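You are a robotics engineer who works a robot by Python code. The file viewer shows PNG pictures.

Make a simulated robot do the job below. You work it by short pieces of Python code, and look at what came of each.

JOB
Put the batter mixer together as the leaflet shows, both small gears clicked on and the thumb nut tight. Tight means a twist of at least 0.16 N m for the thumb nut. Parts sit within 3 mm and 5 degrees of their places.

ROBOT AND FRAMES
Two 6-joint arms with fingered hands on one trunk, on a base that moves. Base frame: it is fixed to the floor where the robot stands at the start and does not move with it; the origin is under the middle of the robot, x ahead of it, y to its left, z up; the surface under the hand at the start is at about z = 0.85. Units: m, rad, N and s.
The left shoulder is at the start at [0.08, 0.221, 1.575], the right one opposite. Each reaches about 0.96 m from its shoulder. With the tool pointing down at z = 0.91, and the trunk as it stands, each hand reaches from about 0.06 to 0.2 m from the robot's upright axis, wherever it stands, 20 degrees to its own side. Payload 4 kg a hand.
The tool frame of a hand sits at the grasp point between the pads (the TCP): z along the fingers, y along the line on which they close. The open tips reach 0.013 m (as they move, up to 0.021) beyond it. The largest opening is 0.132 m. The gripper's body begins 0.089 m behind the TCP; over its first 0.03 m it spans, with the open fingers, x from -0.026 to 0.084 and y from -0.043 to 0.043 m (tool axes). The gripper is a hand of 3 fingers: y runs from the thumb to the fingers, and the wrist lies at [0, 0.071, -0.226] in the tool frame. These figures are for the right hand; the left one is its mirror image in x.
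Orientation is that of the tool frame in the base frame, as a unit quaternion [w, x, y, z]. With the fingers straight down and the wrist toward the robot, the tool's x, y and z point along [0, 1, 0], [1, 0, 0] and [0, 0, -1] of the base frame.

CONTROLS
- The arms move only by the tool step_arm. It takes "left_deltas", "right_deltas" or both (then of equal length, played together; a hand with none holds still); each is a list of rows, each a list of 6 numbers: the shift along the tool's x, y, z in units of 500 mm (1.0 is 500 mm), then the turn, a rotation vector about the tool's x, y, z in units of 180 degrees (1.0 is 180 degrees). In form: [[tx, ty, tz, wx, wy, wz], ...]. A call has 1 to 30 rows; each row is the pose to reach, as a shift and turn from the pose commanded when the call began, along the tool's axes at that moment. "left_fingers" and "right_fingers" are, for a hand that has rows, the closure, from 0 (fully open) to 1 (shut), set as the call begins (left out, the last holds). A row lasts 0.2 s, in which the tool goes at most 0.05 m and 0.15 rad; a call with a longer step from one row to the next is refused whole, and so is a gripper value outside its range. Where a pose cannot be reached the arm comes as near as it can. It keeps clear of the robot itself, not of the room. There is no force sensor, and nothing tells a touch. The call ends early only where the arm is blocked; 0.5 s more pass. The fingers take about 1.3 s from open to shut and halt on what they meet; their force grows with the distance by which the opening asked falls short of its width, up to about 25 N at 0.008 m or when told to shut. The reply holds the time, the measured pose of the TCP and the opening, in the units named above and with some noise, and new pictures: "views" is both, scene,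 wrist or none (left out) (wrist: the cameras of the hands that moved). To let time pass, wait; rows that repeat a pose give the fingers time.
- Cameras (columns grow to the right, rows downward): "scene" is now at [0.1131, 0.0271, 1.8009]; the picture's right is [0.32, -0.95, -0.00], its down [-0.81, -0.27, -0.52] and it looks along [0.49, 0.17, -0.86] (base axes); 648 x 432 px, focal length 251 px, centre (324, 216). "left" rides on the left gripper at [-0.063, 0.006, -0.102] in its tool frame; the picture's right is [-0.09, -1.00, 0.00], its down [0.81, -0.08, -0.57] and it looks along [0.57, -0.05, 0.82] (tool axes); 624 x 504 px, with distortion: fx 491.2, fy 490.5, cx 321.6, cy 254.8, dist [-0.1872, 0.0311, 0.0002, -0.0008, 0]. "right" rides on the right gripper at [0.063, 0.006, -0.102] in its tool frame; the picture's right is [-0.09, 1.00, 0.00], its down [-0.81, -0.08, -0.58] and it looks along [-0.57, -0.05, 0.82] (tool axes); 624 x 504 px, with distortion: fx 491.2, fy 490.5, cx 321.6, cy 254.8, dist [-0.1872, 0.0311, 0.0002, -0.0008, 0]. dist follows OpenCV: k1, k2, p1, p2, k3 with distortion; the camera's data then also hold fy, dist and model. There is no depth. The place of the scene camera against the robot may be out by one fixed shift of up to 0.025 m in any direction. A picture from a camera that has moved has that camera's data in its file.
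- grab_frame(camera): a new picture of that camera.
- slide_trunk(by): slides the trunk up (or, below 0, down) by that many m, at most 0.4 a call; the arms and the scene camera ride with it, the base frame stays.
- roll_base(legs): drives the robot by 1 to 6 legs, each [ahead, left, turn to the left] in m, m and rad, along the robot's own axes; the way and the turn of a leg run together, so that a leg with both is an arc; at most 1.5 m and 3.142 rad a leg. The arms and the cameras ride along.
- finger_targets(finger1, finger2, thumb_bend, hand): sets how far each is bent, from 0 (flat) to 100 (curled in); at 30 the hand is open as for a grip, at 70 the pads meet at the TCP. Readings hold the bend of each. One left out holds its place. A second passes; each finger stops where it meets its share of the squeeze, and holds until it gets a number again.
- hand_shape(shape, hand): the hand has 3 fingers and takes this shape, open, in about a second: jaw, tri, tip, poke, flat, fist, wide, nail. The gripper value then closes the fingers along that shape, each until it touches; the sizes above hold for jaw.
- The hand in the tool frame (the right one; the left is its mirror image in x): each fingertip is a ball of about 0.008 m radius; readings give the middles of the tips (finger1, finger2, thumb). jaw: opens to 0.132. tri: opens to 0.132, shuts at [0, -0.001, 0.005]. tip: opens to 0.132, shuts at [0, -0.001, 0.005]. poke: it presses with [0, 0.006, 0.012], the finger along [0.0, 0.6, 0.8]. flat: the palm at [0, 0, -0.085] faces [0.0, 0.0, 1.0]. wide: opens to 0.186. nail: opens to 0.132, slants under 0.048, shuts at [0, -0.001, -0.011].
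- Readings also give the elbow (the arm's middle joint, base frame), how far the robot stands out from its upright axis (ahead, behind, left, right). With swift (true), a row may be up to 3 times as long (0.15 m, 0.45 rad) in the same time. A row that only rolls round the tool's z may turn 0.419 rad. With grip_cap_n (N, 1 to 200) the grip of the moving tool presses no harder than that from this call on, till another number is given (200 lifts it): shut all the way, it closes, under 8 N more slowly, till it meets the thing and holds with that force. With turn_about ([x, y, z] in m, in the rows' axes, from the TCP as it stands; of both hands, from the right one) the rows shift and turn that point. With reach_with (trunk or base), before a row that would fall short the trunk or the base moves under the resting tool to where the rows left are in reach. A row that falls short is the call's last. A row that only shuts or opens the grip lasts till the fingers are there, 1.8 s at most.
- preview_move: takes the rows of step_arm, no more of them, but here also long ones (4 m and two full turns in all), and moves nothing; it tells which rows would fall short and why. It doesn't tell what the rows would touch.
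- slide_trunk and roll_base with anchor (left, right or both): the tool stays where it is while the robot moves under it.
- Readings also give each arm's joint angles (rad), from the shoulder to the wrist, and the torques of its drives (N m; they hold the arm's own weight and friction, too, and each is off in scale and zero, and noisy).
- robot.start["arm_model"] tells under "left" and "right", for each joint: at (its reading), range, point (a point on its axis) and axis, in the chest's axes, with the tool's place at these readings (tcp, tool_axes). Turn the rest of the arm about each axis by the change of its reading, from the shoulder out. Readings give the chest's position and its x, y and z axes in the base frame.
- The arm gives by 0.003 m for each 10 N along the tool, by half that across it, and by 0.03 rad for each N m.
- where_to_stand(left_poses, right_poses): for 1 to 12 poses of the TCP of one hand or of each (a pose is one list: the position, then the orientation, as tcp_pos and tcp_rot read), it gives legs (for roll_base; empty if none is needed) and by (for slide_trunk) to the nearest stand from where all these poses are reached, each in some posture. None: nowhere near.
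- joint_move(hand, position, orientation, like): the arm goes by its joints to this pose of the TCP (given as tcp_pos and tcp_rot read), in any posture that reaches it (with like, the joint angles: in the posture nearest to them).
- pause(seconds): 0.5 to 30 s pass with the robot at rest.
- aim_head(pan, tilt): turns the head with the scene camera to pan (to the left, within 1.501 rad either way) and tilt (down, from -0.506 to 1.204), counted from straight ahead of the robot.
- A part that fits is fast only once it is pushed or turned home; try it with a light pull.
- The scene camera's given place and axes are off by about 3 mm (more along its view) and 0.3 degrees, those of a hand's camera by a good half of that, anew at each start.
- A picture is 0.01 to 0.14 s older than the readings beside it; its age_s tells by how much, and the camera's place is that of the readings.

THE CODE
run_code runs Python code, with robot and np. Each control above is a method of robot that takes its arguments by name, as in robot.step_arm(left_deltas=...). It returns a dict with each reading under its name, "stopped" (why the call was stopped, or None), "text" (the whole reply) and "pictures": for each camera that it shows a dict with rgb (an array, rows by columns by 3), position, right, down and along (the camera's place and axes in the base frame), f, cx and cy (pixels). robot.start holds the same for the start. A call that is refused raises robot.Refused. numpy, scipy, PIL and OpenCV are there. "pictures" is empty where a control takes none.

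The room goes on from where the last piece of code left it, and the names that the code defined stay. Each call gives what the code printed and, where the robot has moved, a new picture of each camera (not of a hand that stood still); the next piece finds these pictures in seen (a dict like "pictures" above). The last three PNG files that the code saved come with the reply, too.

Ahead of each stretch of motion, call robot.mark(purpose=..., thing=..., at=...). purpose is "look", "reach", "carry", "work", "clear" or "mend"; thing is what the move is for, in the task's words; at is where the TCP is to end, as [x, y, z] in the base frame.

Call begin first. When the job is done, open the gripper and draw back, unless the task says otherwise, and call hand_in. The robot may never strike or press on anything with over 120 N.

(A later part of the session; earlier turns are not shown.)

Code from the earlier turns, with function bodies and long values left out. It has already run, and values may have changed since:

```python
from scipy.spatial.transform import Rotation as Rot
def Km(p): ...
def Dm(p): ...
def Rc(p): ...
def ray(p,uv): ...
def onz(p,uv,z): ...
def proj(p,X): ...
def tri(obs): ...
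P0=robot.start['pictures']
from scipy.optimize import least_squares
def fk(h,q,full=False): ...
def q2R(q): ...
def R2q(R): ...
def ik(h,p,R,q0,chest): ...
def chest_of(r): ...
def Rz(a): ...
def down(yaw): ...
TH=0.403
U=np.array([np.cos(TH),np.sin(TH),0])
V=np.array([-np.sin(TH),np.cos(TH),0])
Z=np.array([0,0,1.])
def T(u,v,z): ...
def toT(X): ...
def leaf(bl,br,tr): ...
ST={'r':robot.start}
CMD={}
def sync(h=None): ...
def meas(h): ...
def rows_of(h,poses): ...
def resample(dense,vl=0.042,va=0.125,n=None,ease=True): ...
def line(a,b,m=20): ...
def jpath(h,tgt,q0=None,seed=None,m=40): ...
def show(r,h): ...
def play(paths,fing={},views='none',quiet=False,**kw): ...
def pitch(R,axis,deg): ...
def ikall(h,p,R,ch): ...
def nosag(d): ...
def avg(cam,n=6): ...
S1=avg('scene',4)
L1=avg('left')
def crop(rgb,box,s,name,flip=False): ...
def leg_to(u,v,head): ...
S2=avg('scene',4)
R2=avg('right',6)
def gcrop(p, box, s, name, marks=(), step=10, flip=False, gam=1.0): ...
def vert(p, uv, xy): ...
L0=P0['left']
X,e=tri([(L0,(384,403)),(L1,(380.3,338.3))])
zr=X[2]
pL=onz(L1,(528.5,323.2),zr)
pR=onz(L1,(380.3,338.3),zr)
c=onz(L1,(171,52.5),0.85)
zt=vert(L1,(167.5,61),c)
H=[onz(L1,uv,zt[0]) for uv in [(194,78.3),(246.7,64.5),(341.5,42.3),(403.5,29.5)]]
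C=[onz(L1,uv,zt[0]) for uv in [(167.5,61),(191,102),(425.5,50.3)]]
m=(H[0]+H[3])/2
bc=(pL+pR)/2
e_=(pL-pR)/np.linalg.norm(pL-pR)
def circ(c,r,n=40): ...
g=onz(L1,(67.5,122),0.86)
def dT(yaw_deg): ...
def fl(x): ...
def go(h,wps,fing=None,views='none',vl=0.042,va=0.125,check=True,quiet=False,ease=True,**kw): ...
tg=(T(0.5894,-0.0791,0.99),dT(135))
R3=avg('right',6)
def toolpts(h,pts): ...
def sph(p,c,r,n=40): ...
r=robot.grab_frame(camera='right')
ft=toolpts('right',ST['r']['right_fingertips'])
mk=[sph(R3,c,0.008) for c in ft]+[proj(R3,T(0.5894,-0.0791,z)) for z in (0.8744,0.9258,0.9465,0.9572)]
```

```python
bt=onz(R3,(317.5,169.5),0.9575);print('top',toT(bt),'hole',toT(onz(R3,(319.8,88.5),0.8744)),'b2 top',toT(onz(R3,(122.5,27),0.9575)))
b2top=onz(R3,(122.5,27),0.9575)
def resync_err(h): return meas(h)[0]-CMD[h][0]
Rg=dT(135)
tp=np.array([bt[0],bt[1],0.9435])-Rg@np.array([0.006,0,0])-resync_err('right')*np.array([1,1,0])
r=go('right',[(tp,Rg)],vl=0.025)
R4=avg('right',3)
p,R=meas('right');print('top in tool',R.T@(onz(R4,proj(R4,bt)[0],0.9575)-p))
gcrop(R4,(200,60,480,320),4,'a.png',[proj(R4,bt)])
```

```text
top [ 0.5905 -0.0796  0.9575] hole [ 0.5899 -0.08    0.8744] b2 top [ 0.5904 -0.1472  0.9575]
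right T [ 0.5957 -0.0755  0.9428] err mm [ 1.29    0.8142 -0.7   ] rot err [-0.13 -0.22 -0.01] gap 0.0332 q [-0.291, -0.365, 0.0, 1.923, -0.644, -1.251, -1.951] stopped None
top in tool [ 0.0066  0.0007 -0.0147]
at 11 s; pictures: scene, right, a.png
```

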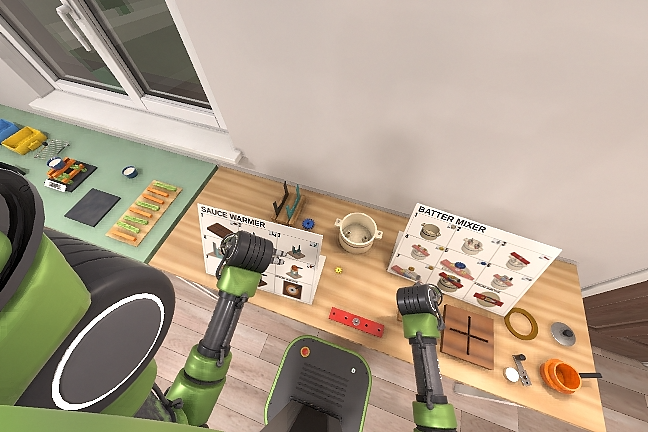

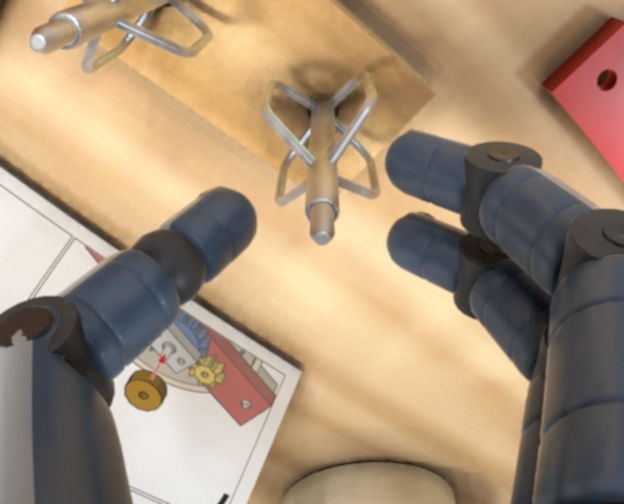

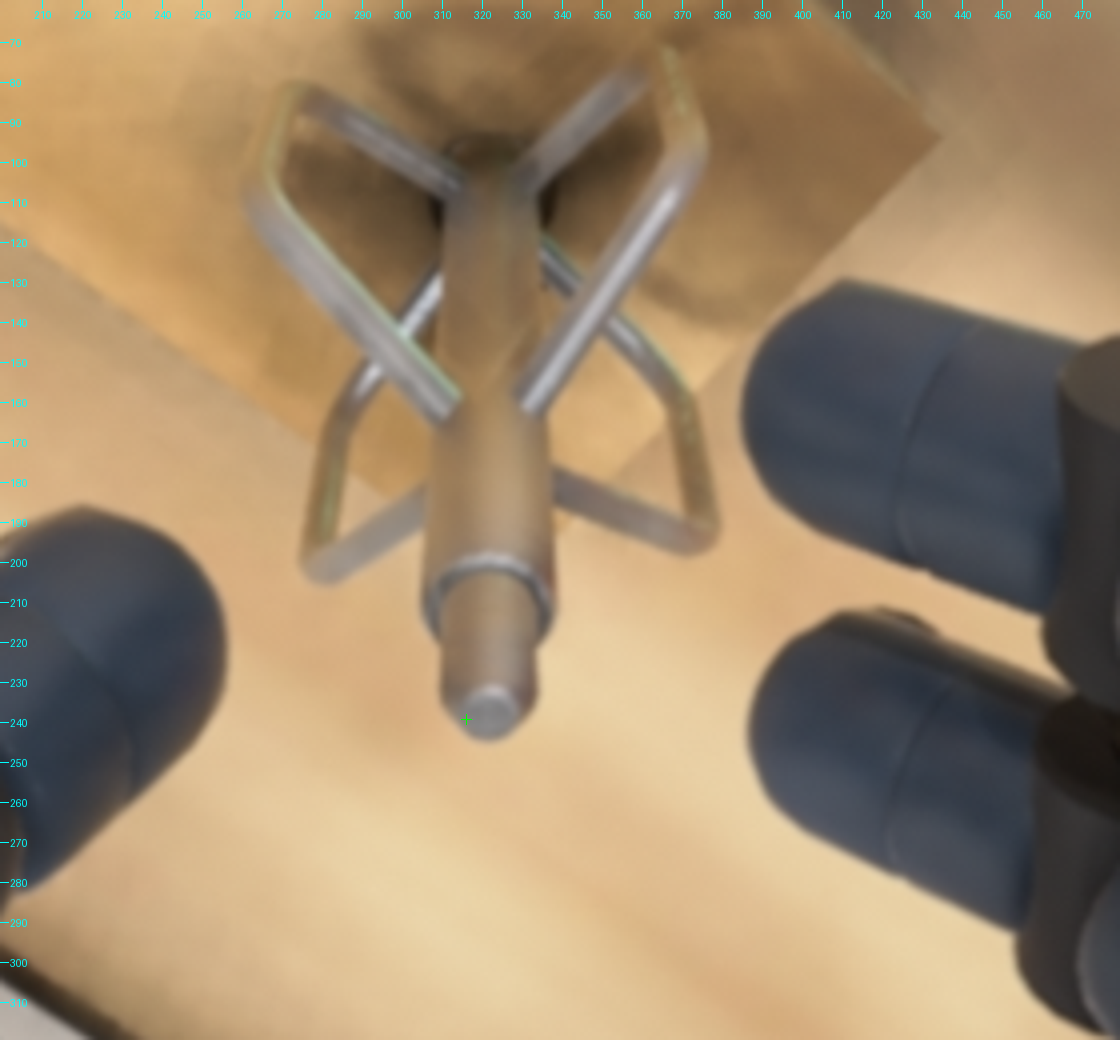

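```python
def grip(h,f,n=1,**kw):
    return play({h:[CMD[h]]*n},{h:f},**kw)
r=grip('right',1.0,grip_cap_n=10)
print(r['right_fingertips'],r['right_bend'])
R5=avg('right',3)
ft=toolpts('right',r['right_fingertips'])
gcrop(R5,(200,60,480,320),4,'a.png',[sph(R5,c,0.008) for c in ft])
p,R=meas('right')
print('cam in tool',R.T@(R5['position']-p),'\n',R.T@Rc(R5))
```

```text
right T [ 0.596  -0.0757  0.9423] err mm [ 1.5268  0.6046 -1.2   ] rot err [-0.13 -0.22 -0.11] gap 0.0001 q [-0.29, -0.365, 0.0, 1.922, -0.644, -1.25, -1.951] stopped None
[[0.0124, 0.0072, 0.005], [-0.0111, 0.0021, 0.003], [-0.0004, -0.0077, 0.0036]] [70.0, 73.0, 72.0]
cam in tool [ 0.0639  0.0073 -0.1024] 
 [[-0.0909 -0.8144 -0.5731]
 [ 0.9959 -0.074  -0.0528]
 [ 0.0006 -0.5755  0.8178]]
at 13 s; pictures: scene, right, a.png
```

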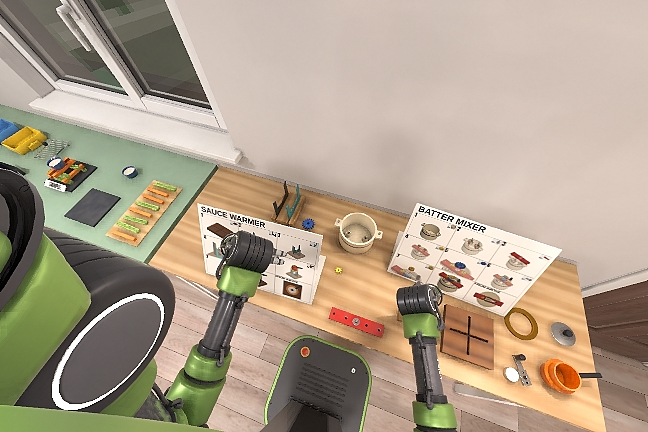

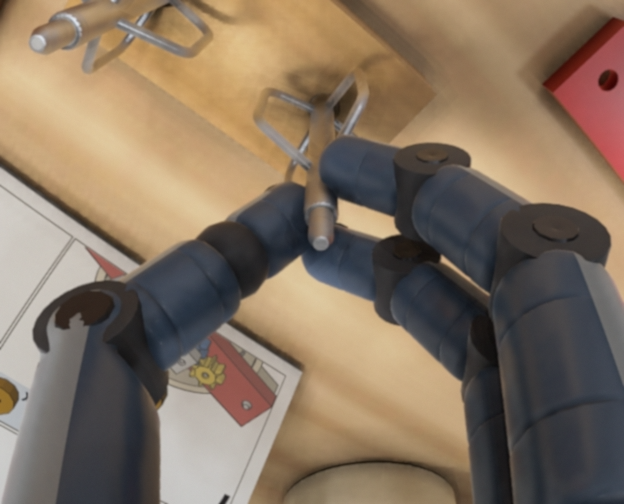

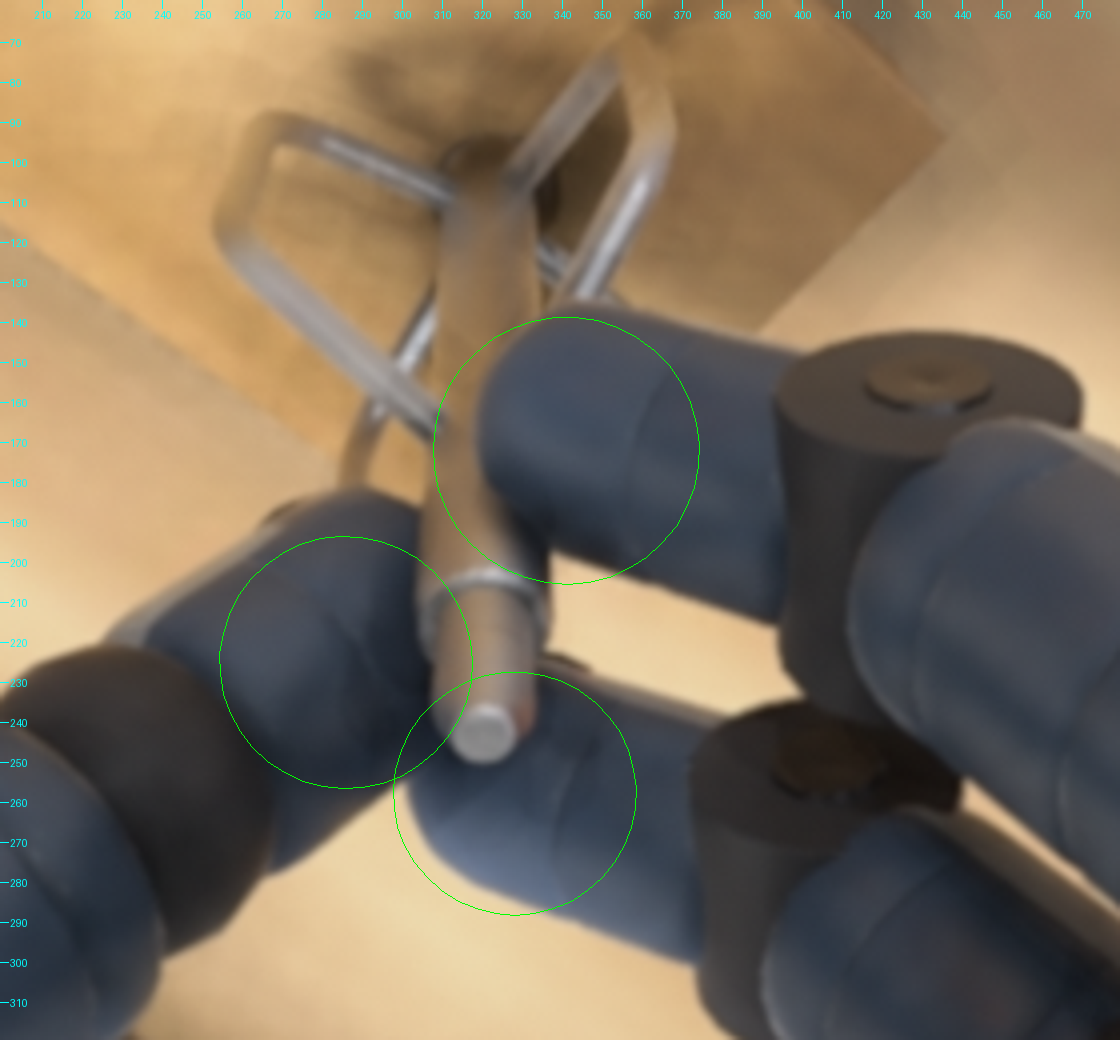

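```python
robot.mark(purpose='carry',thing='first beater',at=fl(T(0.818,0.20,0.95)))
p0,R0=CMD['right']
r=go('right',[(p0+Z*0.06,R0)],vl=0.012)
print(r['right_fingertips'],r['right_bend'])
R6=avg('right',4)
gcrop(R6,(220,20,440,280),4,'a.png')
```

```text
right T [ 0.5945 -0.0746  1.0025] err mm [ 0.0279  1.6785 -1.    ] rot err [-0.13 -0.22 -0.11] gap 0.0001 q [-0.291, -0.37, 0.0, 2.1, -0.618, -1.388, -2.056] stopped None
[[0.0124, 0.0072, 0.005], [-0.0118, 0.0008, 0.003], [-0.0004, -0.0077, 0.0036]] [70.0, 73.0, 72.0]
at 15 s; pictures: scene, right, a.png
```

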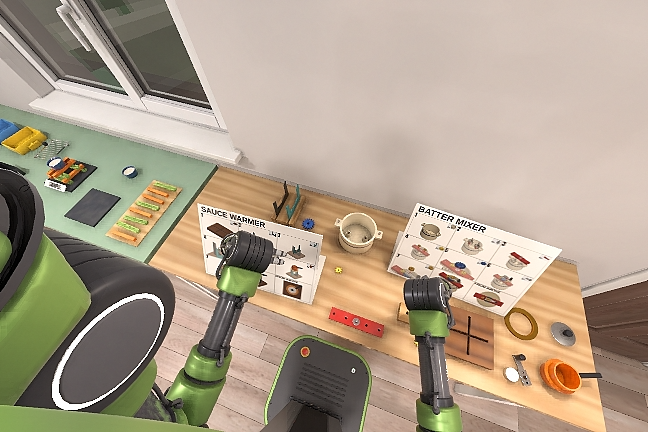

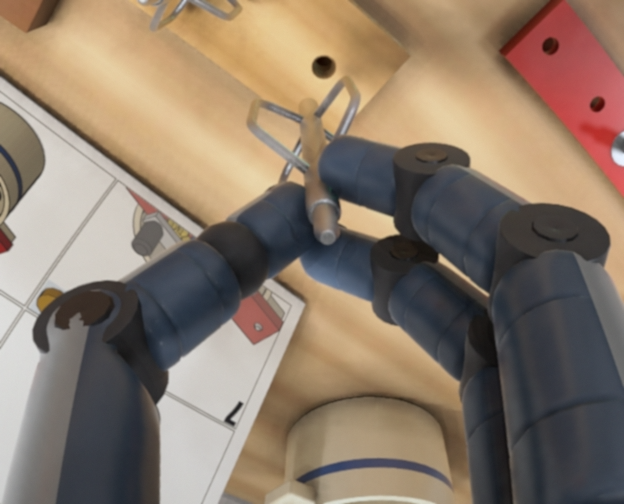

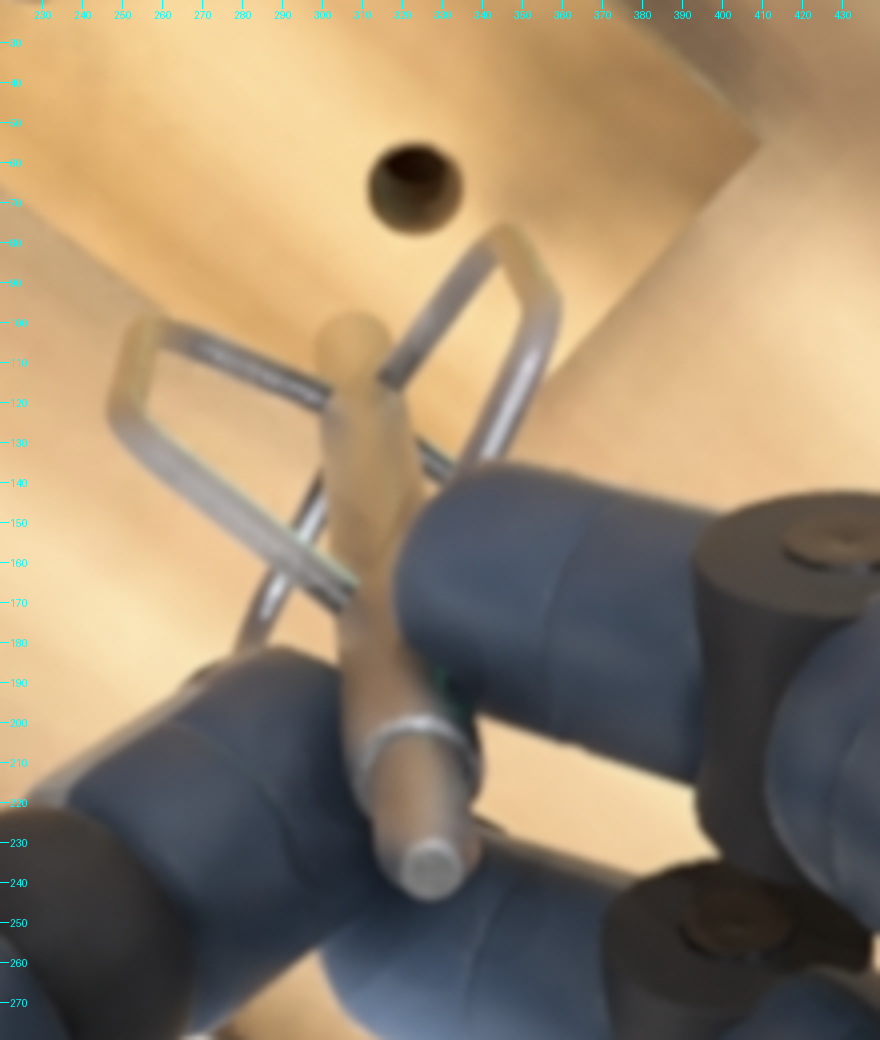

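```python
p,R=meas('right')
print('cam in tool',R.T@(R6['position']-p),'\n',R.T@Rc(R6))
for PP,rr in [(P0['right'],robot.start)]:
    p_=np.array(rr['right_tcp_pos']);R_=q2R(rr['right_tcp_rot']);print(R_.T@(PP['position']-p_),'\n',R_.T@Rc(PP))
# beater model from R4 (upright in the block)
top4=onz(R4,(322,237.5),0.9575)
up=[(265.5,111),(372,97.5),(373.5,192.5),(279.5,199.5)]; lo=[(275,84),(365,73.5),(371,163),(286,162)]
def fitm(x):
    r_,zu,zl,a=x; e=[]
    for k in range(4):
        d=np.array([np.cos(a-k*np.pi/2*sgn),np.sin(a-k*np.pi/2*sgn),0])*r_
        e+=list(proj(R4,top4+d-Z*zu)[0]-up[k])+list(proj(R4,top4+d-Z*zl)[0]-lo[k])
    return e
best=None
for sgn in (1,-1):
  for a0 in np.arange(0,6.28,0.8):
    s=least_squares(fitm,[0.02,0.043,0.072,a0])
    if best is None or s.cost<best[0].cost: best=(s,sgn)
print(best[0].x,best[1],np.round(best[0].fun,1))
```

```text
cam in tool [ 0.0631  0.0047 -0.102 ] 
 [[-0.0914 -0.8142 -0.5734]
 [ 0.9958 -0.0753 -0.0519]
 [-0.0009 -0.5757  0.8176]]
[ 0.0628  0.0061 -0.1027] 
 [[-0.0919 -0.8148 -0.5724]
 [ 0.9958 -0.0745 -0.0538]
 [ 0.0012 -0.575   0.8182]]
[0.0208 0.0457 0.0712 5.1127] 1 [-0.1 -2.9 -1.4 -0.6 -0.9  1.6 -0.5  2.   1.4  0.3 -2.4 -4.3 -0.1  0.5 -0.9  3.3]
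at 15 s; pictures: none, as the robot has not moved
```

```python
CT=np.array([0.0633,0.0060,-0.1024]); CR=np.array([[-0.0914,-0.8145,-0.5730],[0.9958,-0.0746,-0.0528],[0.0003,-0.5754,0.8179]])
u_,s_,vt_=np.linalg.svd(CR);CR=u_@vt_
def camat(pose,rgb=None,h='right'):
    p,R=pose; c=dict(P0[h]); ct,cr=(CT,CR) if h=='right' else (CTL,CRL)
    c['position']=p+R@ct; M=R@cr; c['right'],c['down'],c['along']=M.T; c['rgb']=rgb; return c
TC=camat((np.zeros(3),np.eye(3)))   # camera in tool frame
def at_dist(c,uv,X,Ld):
    d=ray(c,uv);o=c['position']-X;b=o@d;t=-b+np.sqrt(b*b-(o@o-Ld*Ld));return c['position']+t*d
def beater_in_tool(top_uv,tip_uv,ztop=-0.0148,Ld=0.106):
    a=onz(TC,top_uv,ztop); b=at_dist(TC,tip_uv,a,Ld); d=(b-a)/Ld
    print('top',a,'tip',b,'tilt deg',np.degrees(d[:2]),'at pinch',a+d*(0.004-a[2])/d[2]); return a,b,d
a,b,d=beater_in_tool((327,237),(308,107))
print(proj(TC,a+d*0.0107))
def align(R,dtool):
    w=R@dtool; ax=np.cross(w,-Z); return Rot.from_rotvec(ax/np.linalg.norm(ax)*np.arcsin(np.linalg.norm(ax))).as_matrix()@R
sockL=bc+0.036*e_;sockR=bc-0.036*e_; sockL[2]=sockR[2]=0.880
ch=chest_of(ST['r'])
for yaw in (135,150,165,180):
    Rb=align(dT(yaw),d)
    for zt_ in (0.965,0.87):
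        tp=np.r_[sockL[:2],zt_]-Rb@b
        print(yaw,toT(tp),ik('right',tp,Rb,ST['r']['right_joint angles'],ch))
```

```text
top [ 0.0064  0.0019 -0.0148] tip [ 0.001  -0.0053  0.0908] tilt deg [-2.9378 -3.8735] at pinch [0.0055 0.0006 0.004 ]
[[323.6777 214.1284]]
135 [0.8227 0.2034 1.0558] (array([-0.6176,  0.629 ,  0.    ,  1.0235, -0.6275, -1.5811, -1.7871]), np.float64(7.777814524047722e-11))
135 [0.8227 0.2034 0.9608] (array([-0.6178,  0.7211,  0.    ,  0.5753, -0.6563, -1.2948, -1.5725]), np.float64(3.2090118123263767e-09))
150 [0.8217 0.2045 1.0558] (array([-0.6179,  0.5768,  0.    ,  1.113 , -0.5888, -1.462 , -2.0216]), np.float64(4.6425564877074535e-12))
150 [0.8217 0.2045 0.9608] (array([-0.6181,  0.6344,  0.    ,  0.7332, -0.6347, -1.1975, -1.8315]), np.float64(1.2669875372441685e-13))
165 [0.8204 0.2052 1.0558] (array([-0.6114,  0.5294,  0.    ,  1.1919, -0.511 , -1.349 , -2.2677]), np.float64(1.8651417890094786e-13))
165 [0.8204 0.2052 0.9608] (array([-0.6116,  0.5674,  0.    ,  0.8496, -0.5691, -1.0875, -2.1012]), np.float64(1.0462119263648309e-09))
180 [0.819  0.2057 1.0558] (array([-0.598 ,  0.4892,  0.    ,  1.2575, -0.3943, -1.2522, -2.5321]), np.float64(2.53351002829972e-08))
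180 [0.819  0.2057 0.9608] (array([-0.5982,  0.5148,  0.    ,  0.9379, -0.4536, -0.9838, -2.3978]), np.float64(3.783014353003948e-11))
at 15 s; pictures: none, as the robot has not moved
```

```python
X,e=tri([(S1,(227.7,186.2)),(S2,(322.8,235))]);print('sauce TR',toT(X),e)
X,e=tri([(S1,(96,199.5)),(S2,(197.5,203))]);print('sauce TL',toT(X),e)
X,e=tri([(S1,(299.8,138.7)),(S2,(416.6,202.8))]);print('mixer TL',toT(X),e)
X,e=tri([(S1,(409.8,138)),(S2,(562,249))]);print('mixer TR',toT(X),e)
X,e=tri([(S1,(303,209)),(S2,(387.3,270.5))]);print('mixer BL',toT(X),e)
X,e=tri([(S1,(262.3,222.3)),(S2,(338.3,270))]);print('gear2',toT(X),e)
X,e=tri([(R2,(491,478)),(L1,(316.5,504))]);print('mixer TL approx',toT(X),e)
```

```text
sauce TR [0.6593 0.2655 1.1271] [array([ 0.2, -0.1]), array([-0.2,  0.1])]
sauce TL [0.6409 0.6926 1.1219] [array([ 0.4, -0.1]), array([-0.4,  0. ])]
mixer TL [0.8613 0.0164 1.1355] [array([-0.,  0.]), array([ 0., -0.])]
mixer TR [ 0.8359 -0.4037  1.1326] [array([-0.,  0.]), array([ 0.1, -0. ])]
mixer BL [0.7174 0.0266 0.8684] [array([ 0.3, -0.3]), array([-0.5,  0.2])]
gear2 [0.6594 0.2033 0.8717] [array([-0.,  0.]), array([ 0., -0.])]
mixer TL approx [0.8716 0.0023 1.1113] [array([-0.5, -4.7]), array([0.2, 3.3])]
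at 15 s; pictures: none, as the robot has not moved
```

```python
def quad(a,b,c,d,n=25):
    a,b,c,d=[T(*x) for x in (a,b,c,d)]
    return np.array([(a*(1-s)+b*s)*(1-t)+(d*(1-s)+c*s)*t for s in np.linspace(0,1,n*2) for t in np.linspace(0,1,n)])
OBS={'sauce':quad((0.513,0.2475,0.85),(0.493,0.675,0.85),(0.641,0.682,1.117),(0.661,0.254,1.117)),
     'mixer':quad((0.723,0.014,0.85),(0.697,-0.405,0.85),(0.838,-0.415,1.122),(0.863,0.005,1.122))}
def segd(P,a,b):
    ab=b-a;t=np.clip((P-a)@ab/max(ab@ab,1e-12),0,1);return np.linalg.norm(P-a-t[:,None]*ab,axis=1).min()
def caps(h,q,ch):
    p,R,pts=fk(h,q,True);cp,cR=ch;W=lambda x:cp+cR@x; sx=1 if h=='right' else -1
    t=lambda x:W(p+R@np.array(x))
    return {'upper':(W(pts[1]),W(pts[3]),0.075),'fore':(W(pts[3]),W(pts[5]),0.055),'wrist':(W(pts[5]),W(pts[5]),0.07),'neck':(W(pts[5]),W(pts[6]),0.045),'palm':(W(pts[6]),t([0,0,-0.095]),0.045),
            'cam':(t([0.065*sx,-0.02,-0.11]),t([0.065*sx,0.03,-0.11]),0.025),'fing':(t([0,0.05,-0.04]),t([0,-0.05,-0.04]),0.028),'tip':(t([0,0,-0.05]),t([0,0,0]),0.025)}
def clear(h,poses,ch=None,q=None):
    ch=ch or chest_of(ST['r']); q=np.array(ST['r'][h+'_joint angles']) if q is None else q; worst={}; emax=0
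    for i,(p,R) in enumerate(poses):
        q,e=ik(h,p,R,q,ch); emax=max(emax,e)
        for k,(a,b,r_) in caps(h,q,ch).items():
            for o,P in OBS.items():
                dd=segd(P,a,b)-r_
                if o not in worst or dd<worst[o][0]: worst[o]=(round(float(dd),3),k,i)
    print('clearance',worst,'ik err',round(emax,4),'q end',q.round(2)); return min(v[0] for v in worst.values())
def spline(h,wps,m=60):
    # smooth corner-cutting path through control poses (Bezier)
    cs=[CMD[h]]+list(wps); out=[]
    for t in np.linspace(0,1,m):
        c=list(cs)
        while len(c)>1: c=[(a[0]*(1-t)+b[0]*t,a[1]@Rot.from_rotvec(t*Rot.from_matrix(a[1].T@b[1]).as_rotvec()).as_matrix()) for a,b in zip(c[:-1],c[1:])]
        out.append(c[0])
    return out
def flow(h,wps,fing=None,vl=0.042,va=0.125,minc=0.02,dry=False,**kw):
    P=resample(spline(h,wps),vl=vl,va=va); c=clear(h,P)
    if dry: 
        for p,R in P: print(toT(p))
        return P
    if c<minc: print('NOT MOVED: too close'); return None
    if len(P)<=30:
        pv=robot.preview_move(**{h+'_deltas':rows_of(h,P)})
        if not pv['text'].startswith('every row'): print('NOT MOVED',pv['text']); return None
    return play({h:P},{} if fing is None else {h:fing},**kw)
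Rb=align(dT(145),d)
tp=np.r_[sockL[:2],0.962]-Rb@b
p0,R0=CMD['right']
wps=[(p0+Z*0.09,R0),(T(0.66,0.06,1.085),Rb),(tp+Z*0.03,Rb),(tp,Rb)]
r=flow('right',wps,vl=0.03)
```

```text
clearance {'sauce': (0.074, 'fing', 11), 'mixer': (0.079, 'fing', 8)} ik err 0.0 q end [-0.62  0.59  0.    1.08 -0.61 -1.49 -1.94]
right T [0.8212 0.2069 1.0505] err mm [-0.8416  2.7697 -2.2939] rot err [-0.32  0.   -0.18] gap 0.0001 q [-0.628, 0.583, 0.0, 1.093, -0.613, -1.506, -1.932] stopped None
at 19 s; pictures: scene, right
```

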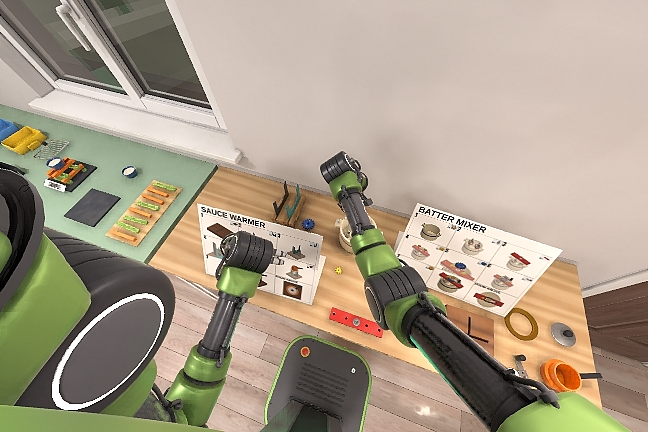

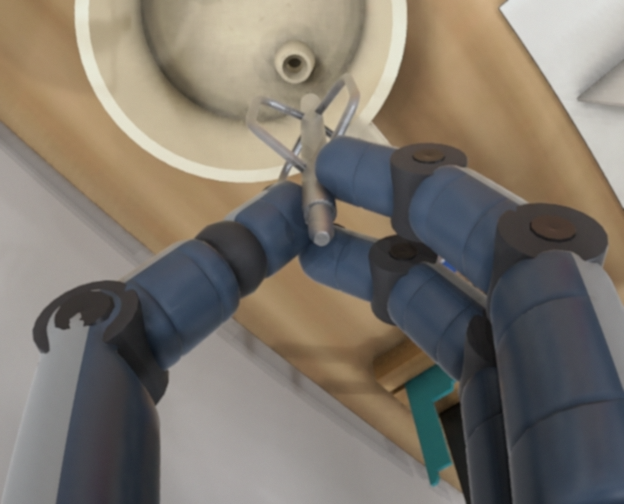

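```python
R7=avg('right',5)
gcrop(R7,(230,20,390,260),5,'a.png',[proj(R7,sockL)])
def best_pose(h):
    # average of the TCP reading and the hand camera's place
    p,R=meas(h); return p,R
p,R=meas('right');print('cam in tool',R.T@(R7['position']-p))
ch=chest_of(ST['r']);pf,Rf=fk('right',ST['r']['right_joint angles']);print('fk',toT(ch[0]+ch[1]@pf),'read',toT(p),'cam',toT(R7['position']-R@CT),'cmd',toT(CMD['right'][0]),ch[0])
```

```text
cam in tool [ 0.063   0.0052 -0.1014]
fk [0.8178 0.2062 1.0532] read [0.8212 0.2069 1.0505] cam [0.8219 0.2067 1.0494] cmd [0.8221 0.2041 1.0528] [0.164  0.209  1.5753]
at 19 s; pictures: a.png
```

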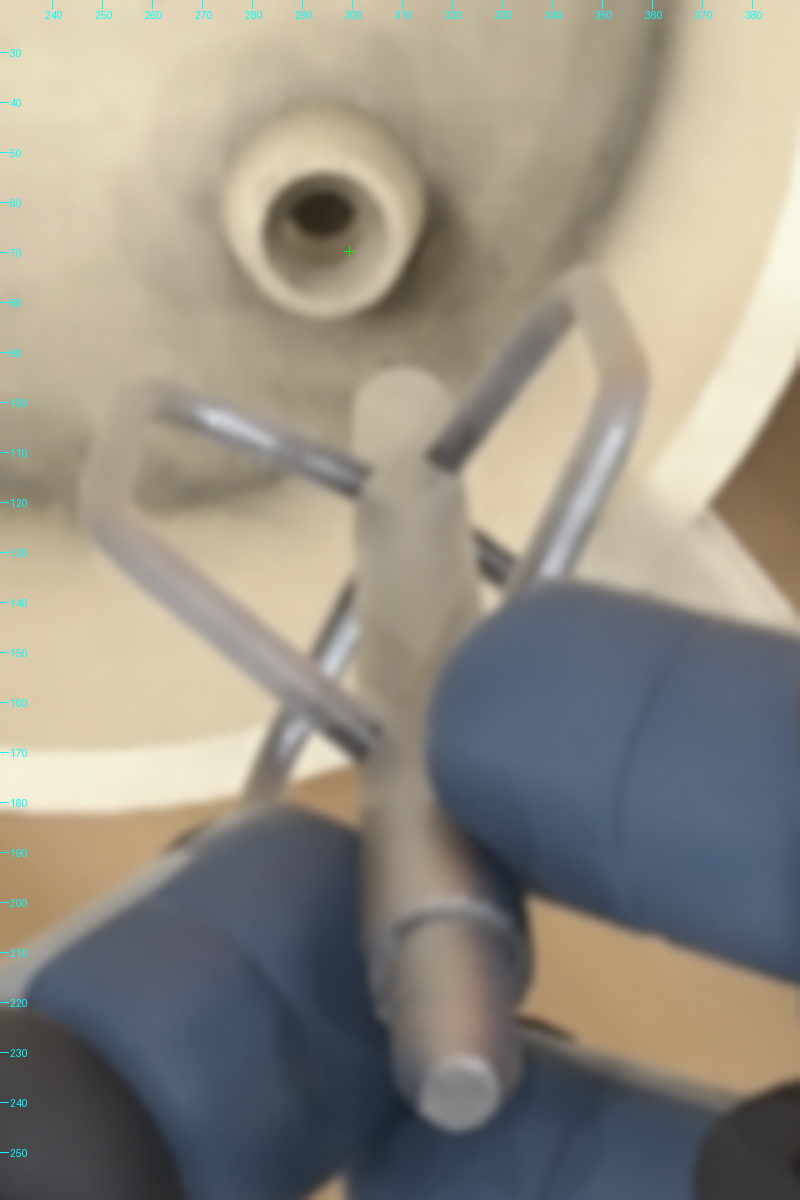

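```python
def pose_est(h,pic):
    p,R=meas(h); ct=CT if h=='right' else CTL; cr=CR if h=='right' else CRL
    Rm=Rot.from_matrix([R,Rc(pic)@cr.T]).mean().as_matrix()
    return (p+pic['position']-Rm@ct)/2,Rm
def rel_target(h,pe,Pnew,Rnew):
    # command that takes the estimated true pose pe to (Pnew,Rnew)
    return (CMD[h][0]+(Pnew-pe[0]),Rnew@pe[1].T@CMD[h][1])
pe=pose_est('right',R7);c7=camat(pe,R7['rgb'])
sk=onz(c7,(294.5,66.5),0.880);print('socket',toT(sk))
a,b,d=beater_in_tool((321.3,238),(310,102.5))
print('tip world',toT(pe[0]+pe[1]@b),'axis',toT(pe[1]@d))
Rb=align(pe[1],d)
r=go('right',[rel_target('right',pe,sk+Z*0.008-Rb@b,Rb)],vl=0.022)
R8=avg('right',5);pe=pose_est('right',R8);c8=camat(pe,R8['rgb'])
gcrop(R8,(240,50,390,260),5.5,'a.png',[proj(c8,sk)])
```

```text
socket [0.8189 0.1973 0.88  ]
top [ 0.0063  0.0007 -0.0148] tip [ 0.0027 -0.0043  0.091 ] tilt deg [-1.9236 -2.676 ] at pinch [ 0.0057 -0.0002  0.004 ]
tip world [0.8154 0.2013 0.9591] axis [-0.0307 -0.0083 -0.9995]
right T [0.8201 0.2019 0.9811] err mm [-2.7625  2.4731 -0.7605] rot err [-0.37  0.1  -0.21] gap 0.0001 q [-0.625, 0.572, 0.0, 0.906, -0.644, -1.323, -1.801] stopped None
at 21 s; pictures: scene, right, a.png
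```

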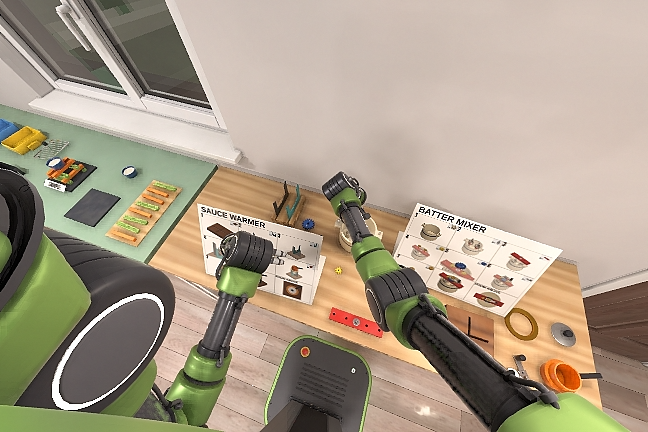

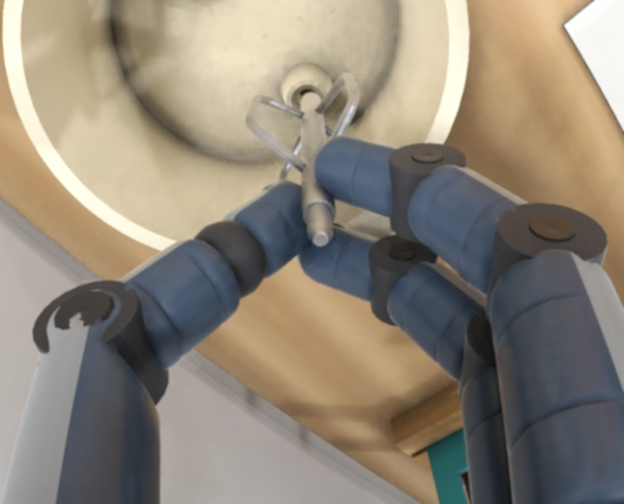

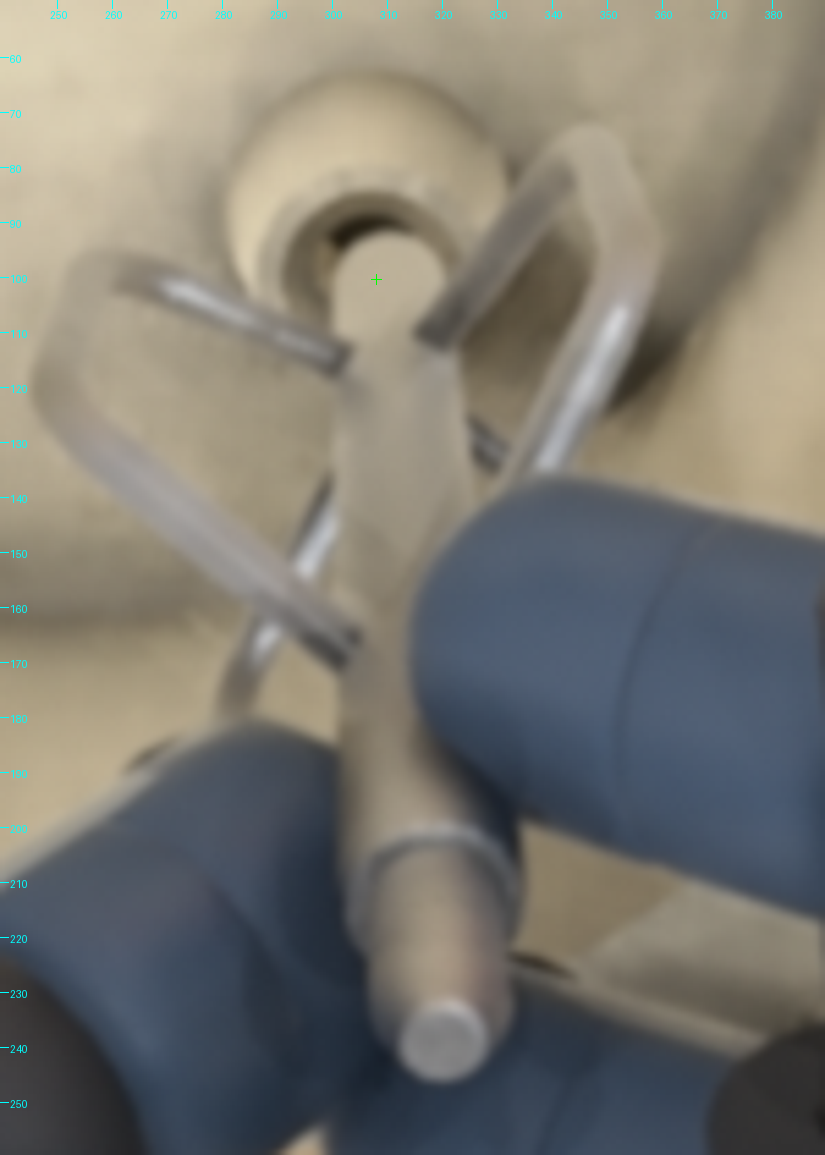

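```python
sk2=onz(c8,(306.8,100),0.880);print('socket',toT(sk2),tri([(c7,(294.5,66.5)),(c8,(306.8,100))]))
a,b,d=beater_in_tool((320,238.5),(310.2,101.3))
print('tip world',toT(pe[0]+pe[1]@b),'axis',toT(pe[1]@d))
Rb=align(pe[1],d)
w1=rel_target('right',pe,sk2+Z*0.002-Rb@b,Rb); w2=(w1[0]-Z*0.022,w1[1])
P=[w1]+resample(line(w1,w2),vl=0.007)
r=play({'right':P})
R9=avg('right',5);pe=pose_est('right',R9);c9=camat(pe,R9['rgb'])
gcrop(R9,(240,50,390,260),5.5,'a.png',[proj(c9,sk2)])
```

```text
socket [0.8192 0.1968 0.88  ] (array([0.6763, 0.5029, 0.8779]), [array([-0.4,  0. ]), array([ 0.6, -0. ])])
top [ 0.0062  0.0004 -0.0148] tip [ 0.0032 -0.0041  0.0911] tilt deg [-1.6098 -2.4506] at pinch [ 0.0057 -0.0004  0.004 ]
tip world [0.8169 0.196  0.8899] axis [-0.0073 -0.0027 -1.    ]
right T [0.8248 0.2018 0.951 ] err mm [ 0.3664  1.8419 -1.0351] rot err [-0.41 -0.25 -0.12] gap 0.0001 q [-0.625, 0.607, 0.0, 0.754, -0.672, -1.22, -1.719] stopped None
at 22 s; pictures: scene, right, a.png
```

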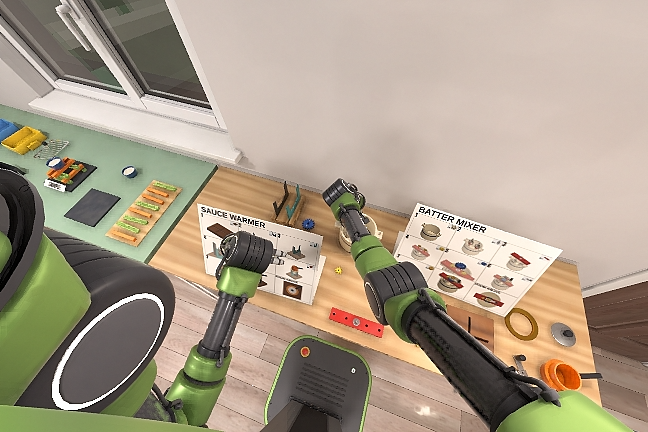

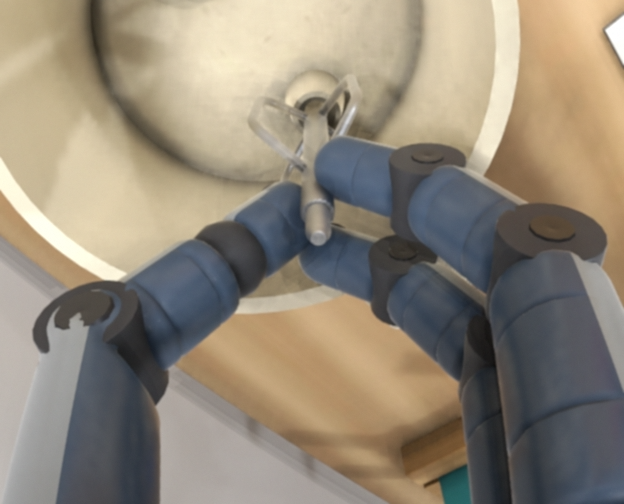

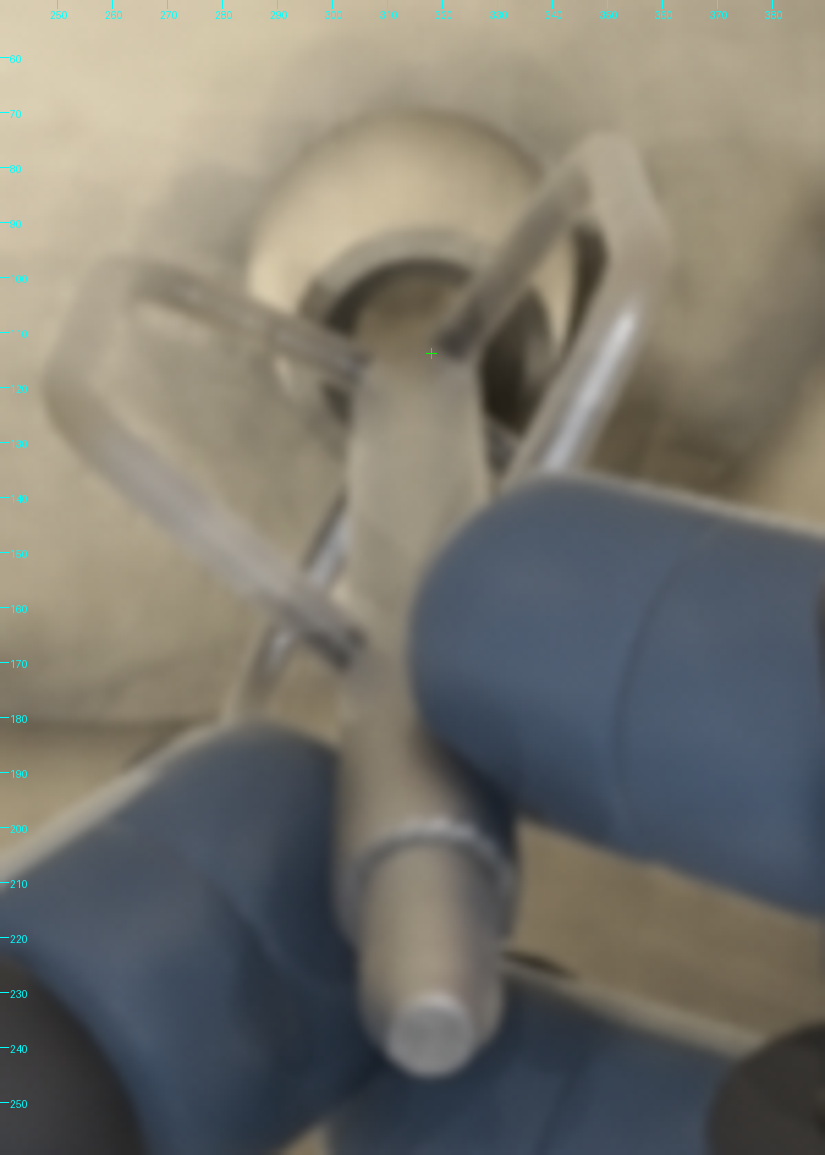

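```python
p0,R0=CMD['right']
robot.mark(purpose='clear',thing='first beater',at=fl(p0+Z*0.05))
P=[(p0+Z*z,R0) for z in (0.001,0.002,0.003,0.006,0.015,0.03,0.045,0.05)]
r=play({'right':P},{'right':0.85})
R10=avg('right',5);pe=pose_est('right',R10);c10=camat(pe,R10['rgb'])
gcrop(R10,(240,40,390,220),6,'a.png',[proj(c10,sk2),proj(c10,sk2+Z*0.083)])
```

```text
right T [0.8237 0.2009 1.001 ] err mm [-0.7873  0.9205 -1.0351] rot err [-0.41 -0.25 -0.12] gap 0.0184 q [-0.623, 0.557, 0.0, 0.99, -0.641, -1.365, -1.836] stopped None
at 25 s; pictures: scene, right, a.png
```

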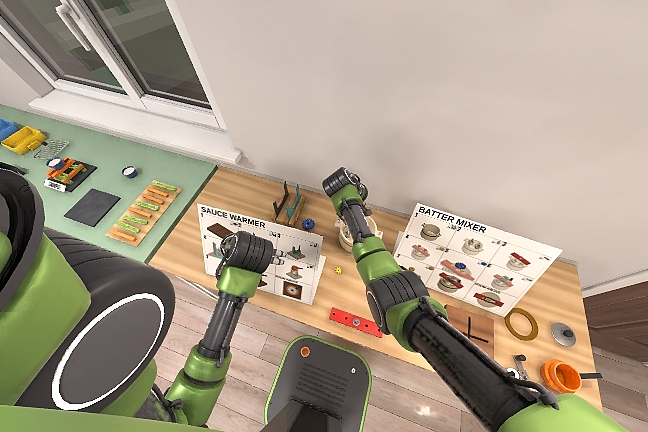

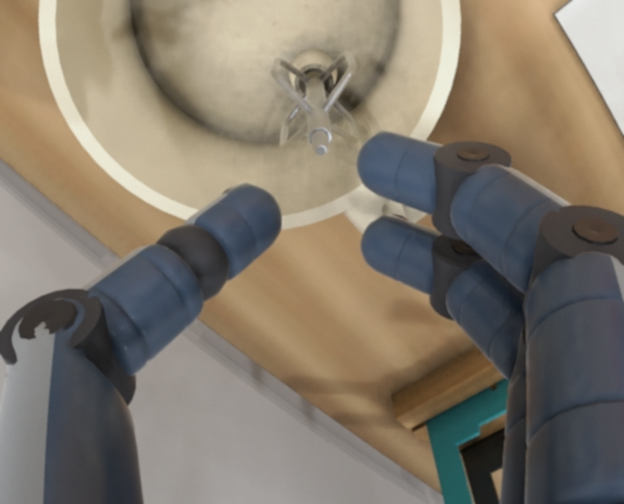

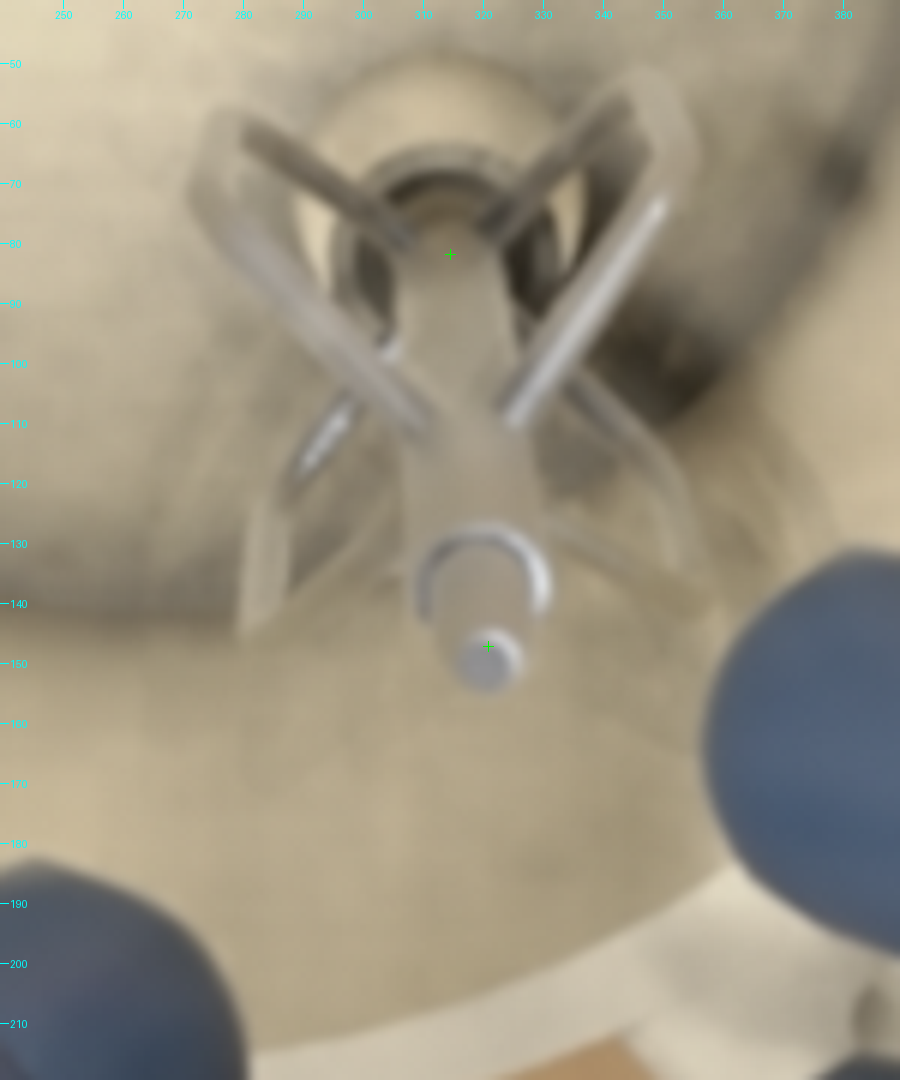

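```python
Rg=dT(135)
tp=np.array([b2top[0],b2top[1],0.9440])-Rg@np.array([0.006,0,0])-T(0.0005,0.0015,0)
robot.mark(purpose='reach',thing='second beater',at=fl(tp))
p0,R0=CMD['right']
wps=[(T(0.74,0.16,1.05),R0),(T(0.60,0.03,1.04),Rg),(tp+Z*0.12,Rg),(tp+Z*0.06,Rg),(tp,Rg)]
P=flow('right',wps,dry=True)
r=flow('right',wps,fing=0.75)
R11=avg('right',4);pe=pose_est('right',R11);c11=camat(pe,R11['rgb'])
gcrop(R11,(240,60,420,280),5,'a.png',[proj(TC,[0.006,0.0005,0.9575-pe[0][2]]*np.array([1,1,-1]))])
```

```text
clearance {'sauce': (0.074, 'fing', 2), 'mixer': (0.076, 'fing', 3)} ik err 0.0 q end [ 0.   -0.38  0.    1.94 -0.54 -1.08 -2.22]
[0.8077 0.1911 1.0103]
[0.775  0.1688 1.0221]
[0.7442 0.1424 1.0299]
[0.7158 0.1128 1.0352]
[0.69   0.0807 1.0388]
[0.6667 0.0466 1.0409]
[0.6461 0.0108 1.0414]
[ 0.6282 -0.0264  1.0397]
[ 0.6133 -0.0647  1.0347]
[ 0.6019 -0.1026  1.0232]
[ 0.5954 -0.1339  0.998 ]
[ 0.5942 -0.1442  0.9585]
[ 0.5942 -0.1444  0.944 ]
clearance {'sauce': (0.074, 'fing', 2), 'mixer': (0.076, 'fing', 3)} ik err 0.0 q end [ 0.   -0.38  0.    1.94 -0.54 -1.08 -2.22]
right T [ 0.5934 -0.1445  0.9439] err mm [-0.8065 -0.0736 -0.1   ] rot err [-0.44 -0.16  0.4 ] gap 0.0332 q [-0.003, -0.393, 0.0, 1.948, -0.545, -1.086, -2.217] stopped None
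at 29 s; pictures: scene, right, a.png
```

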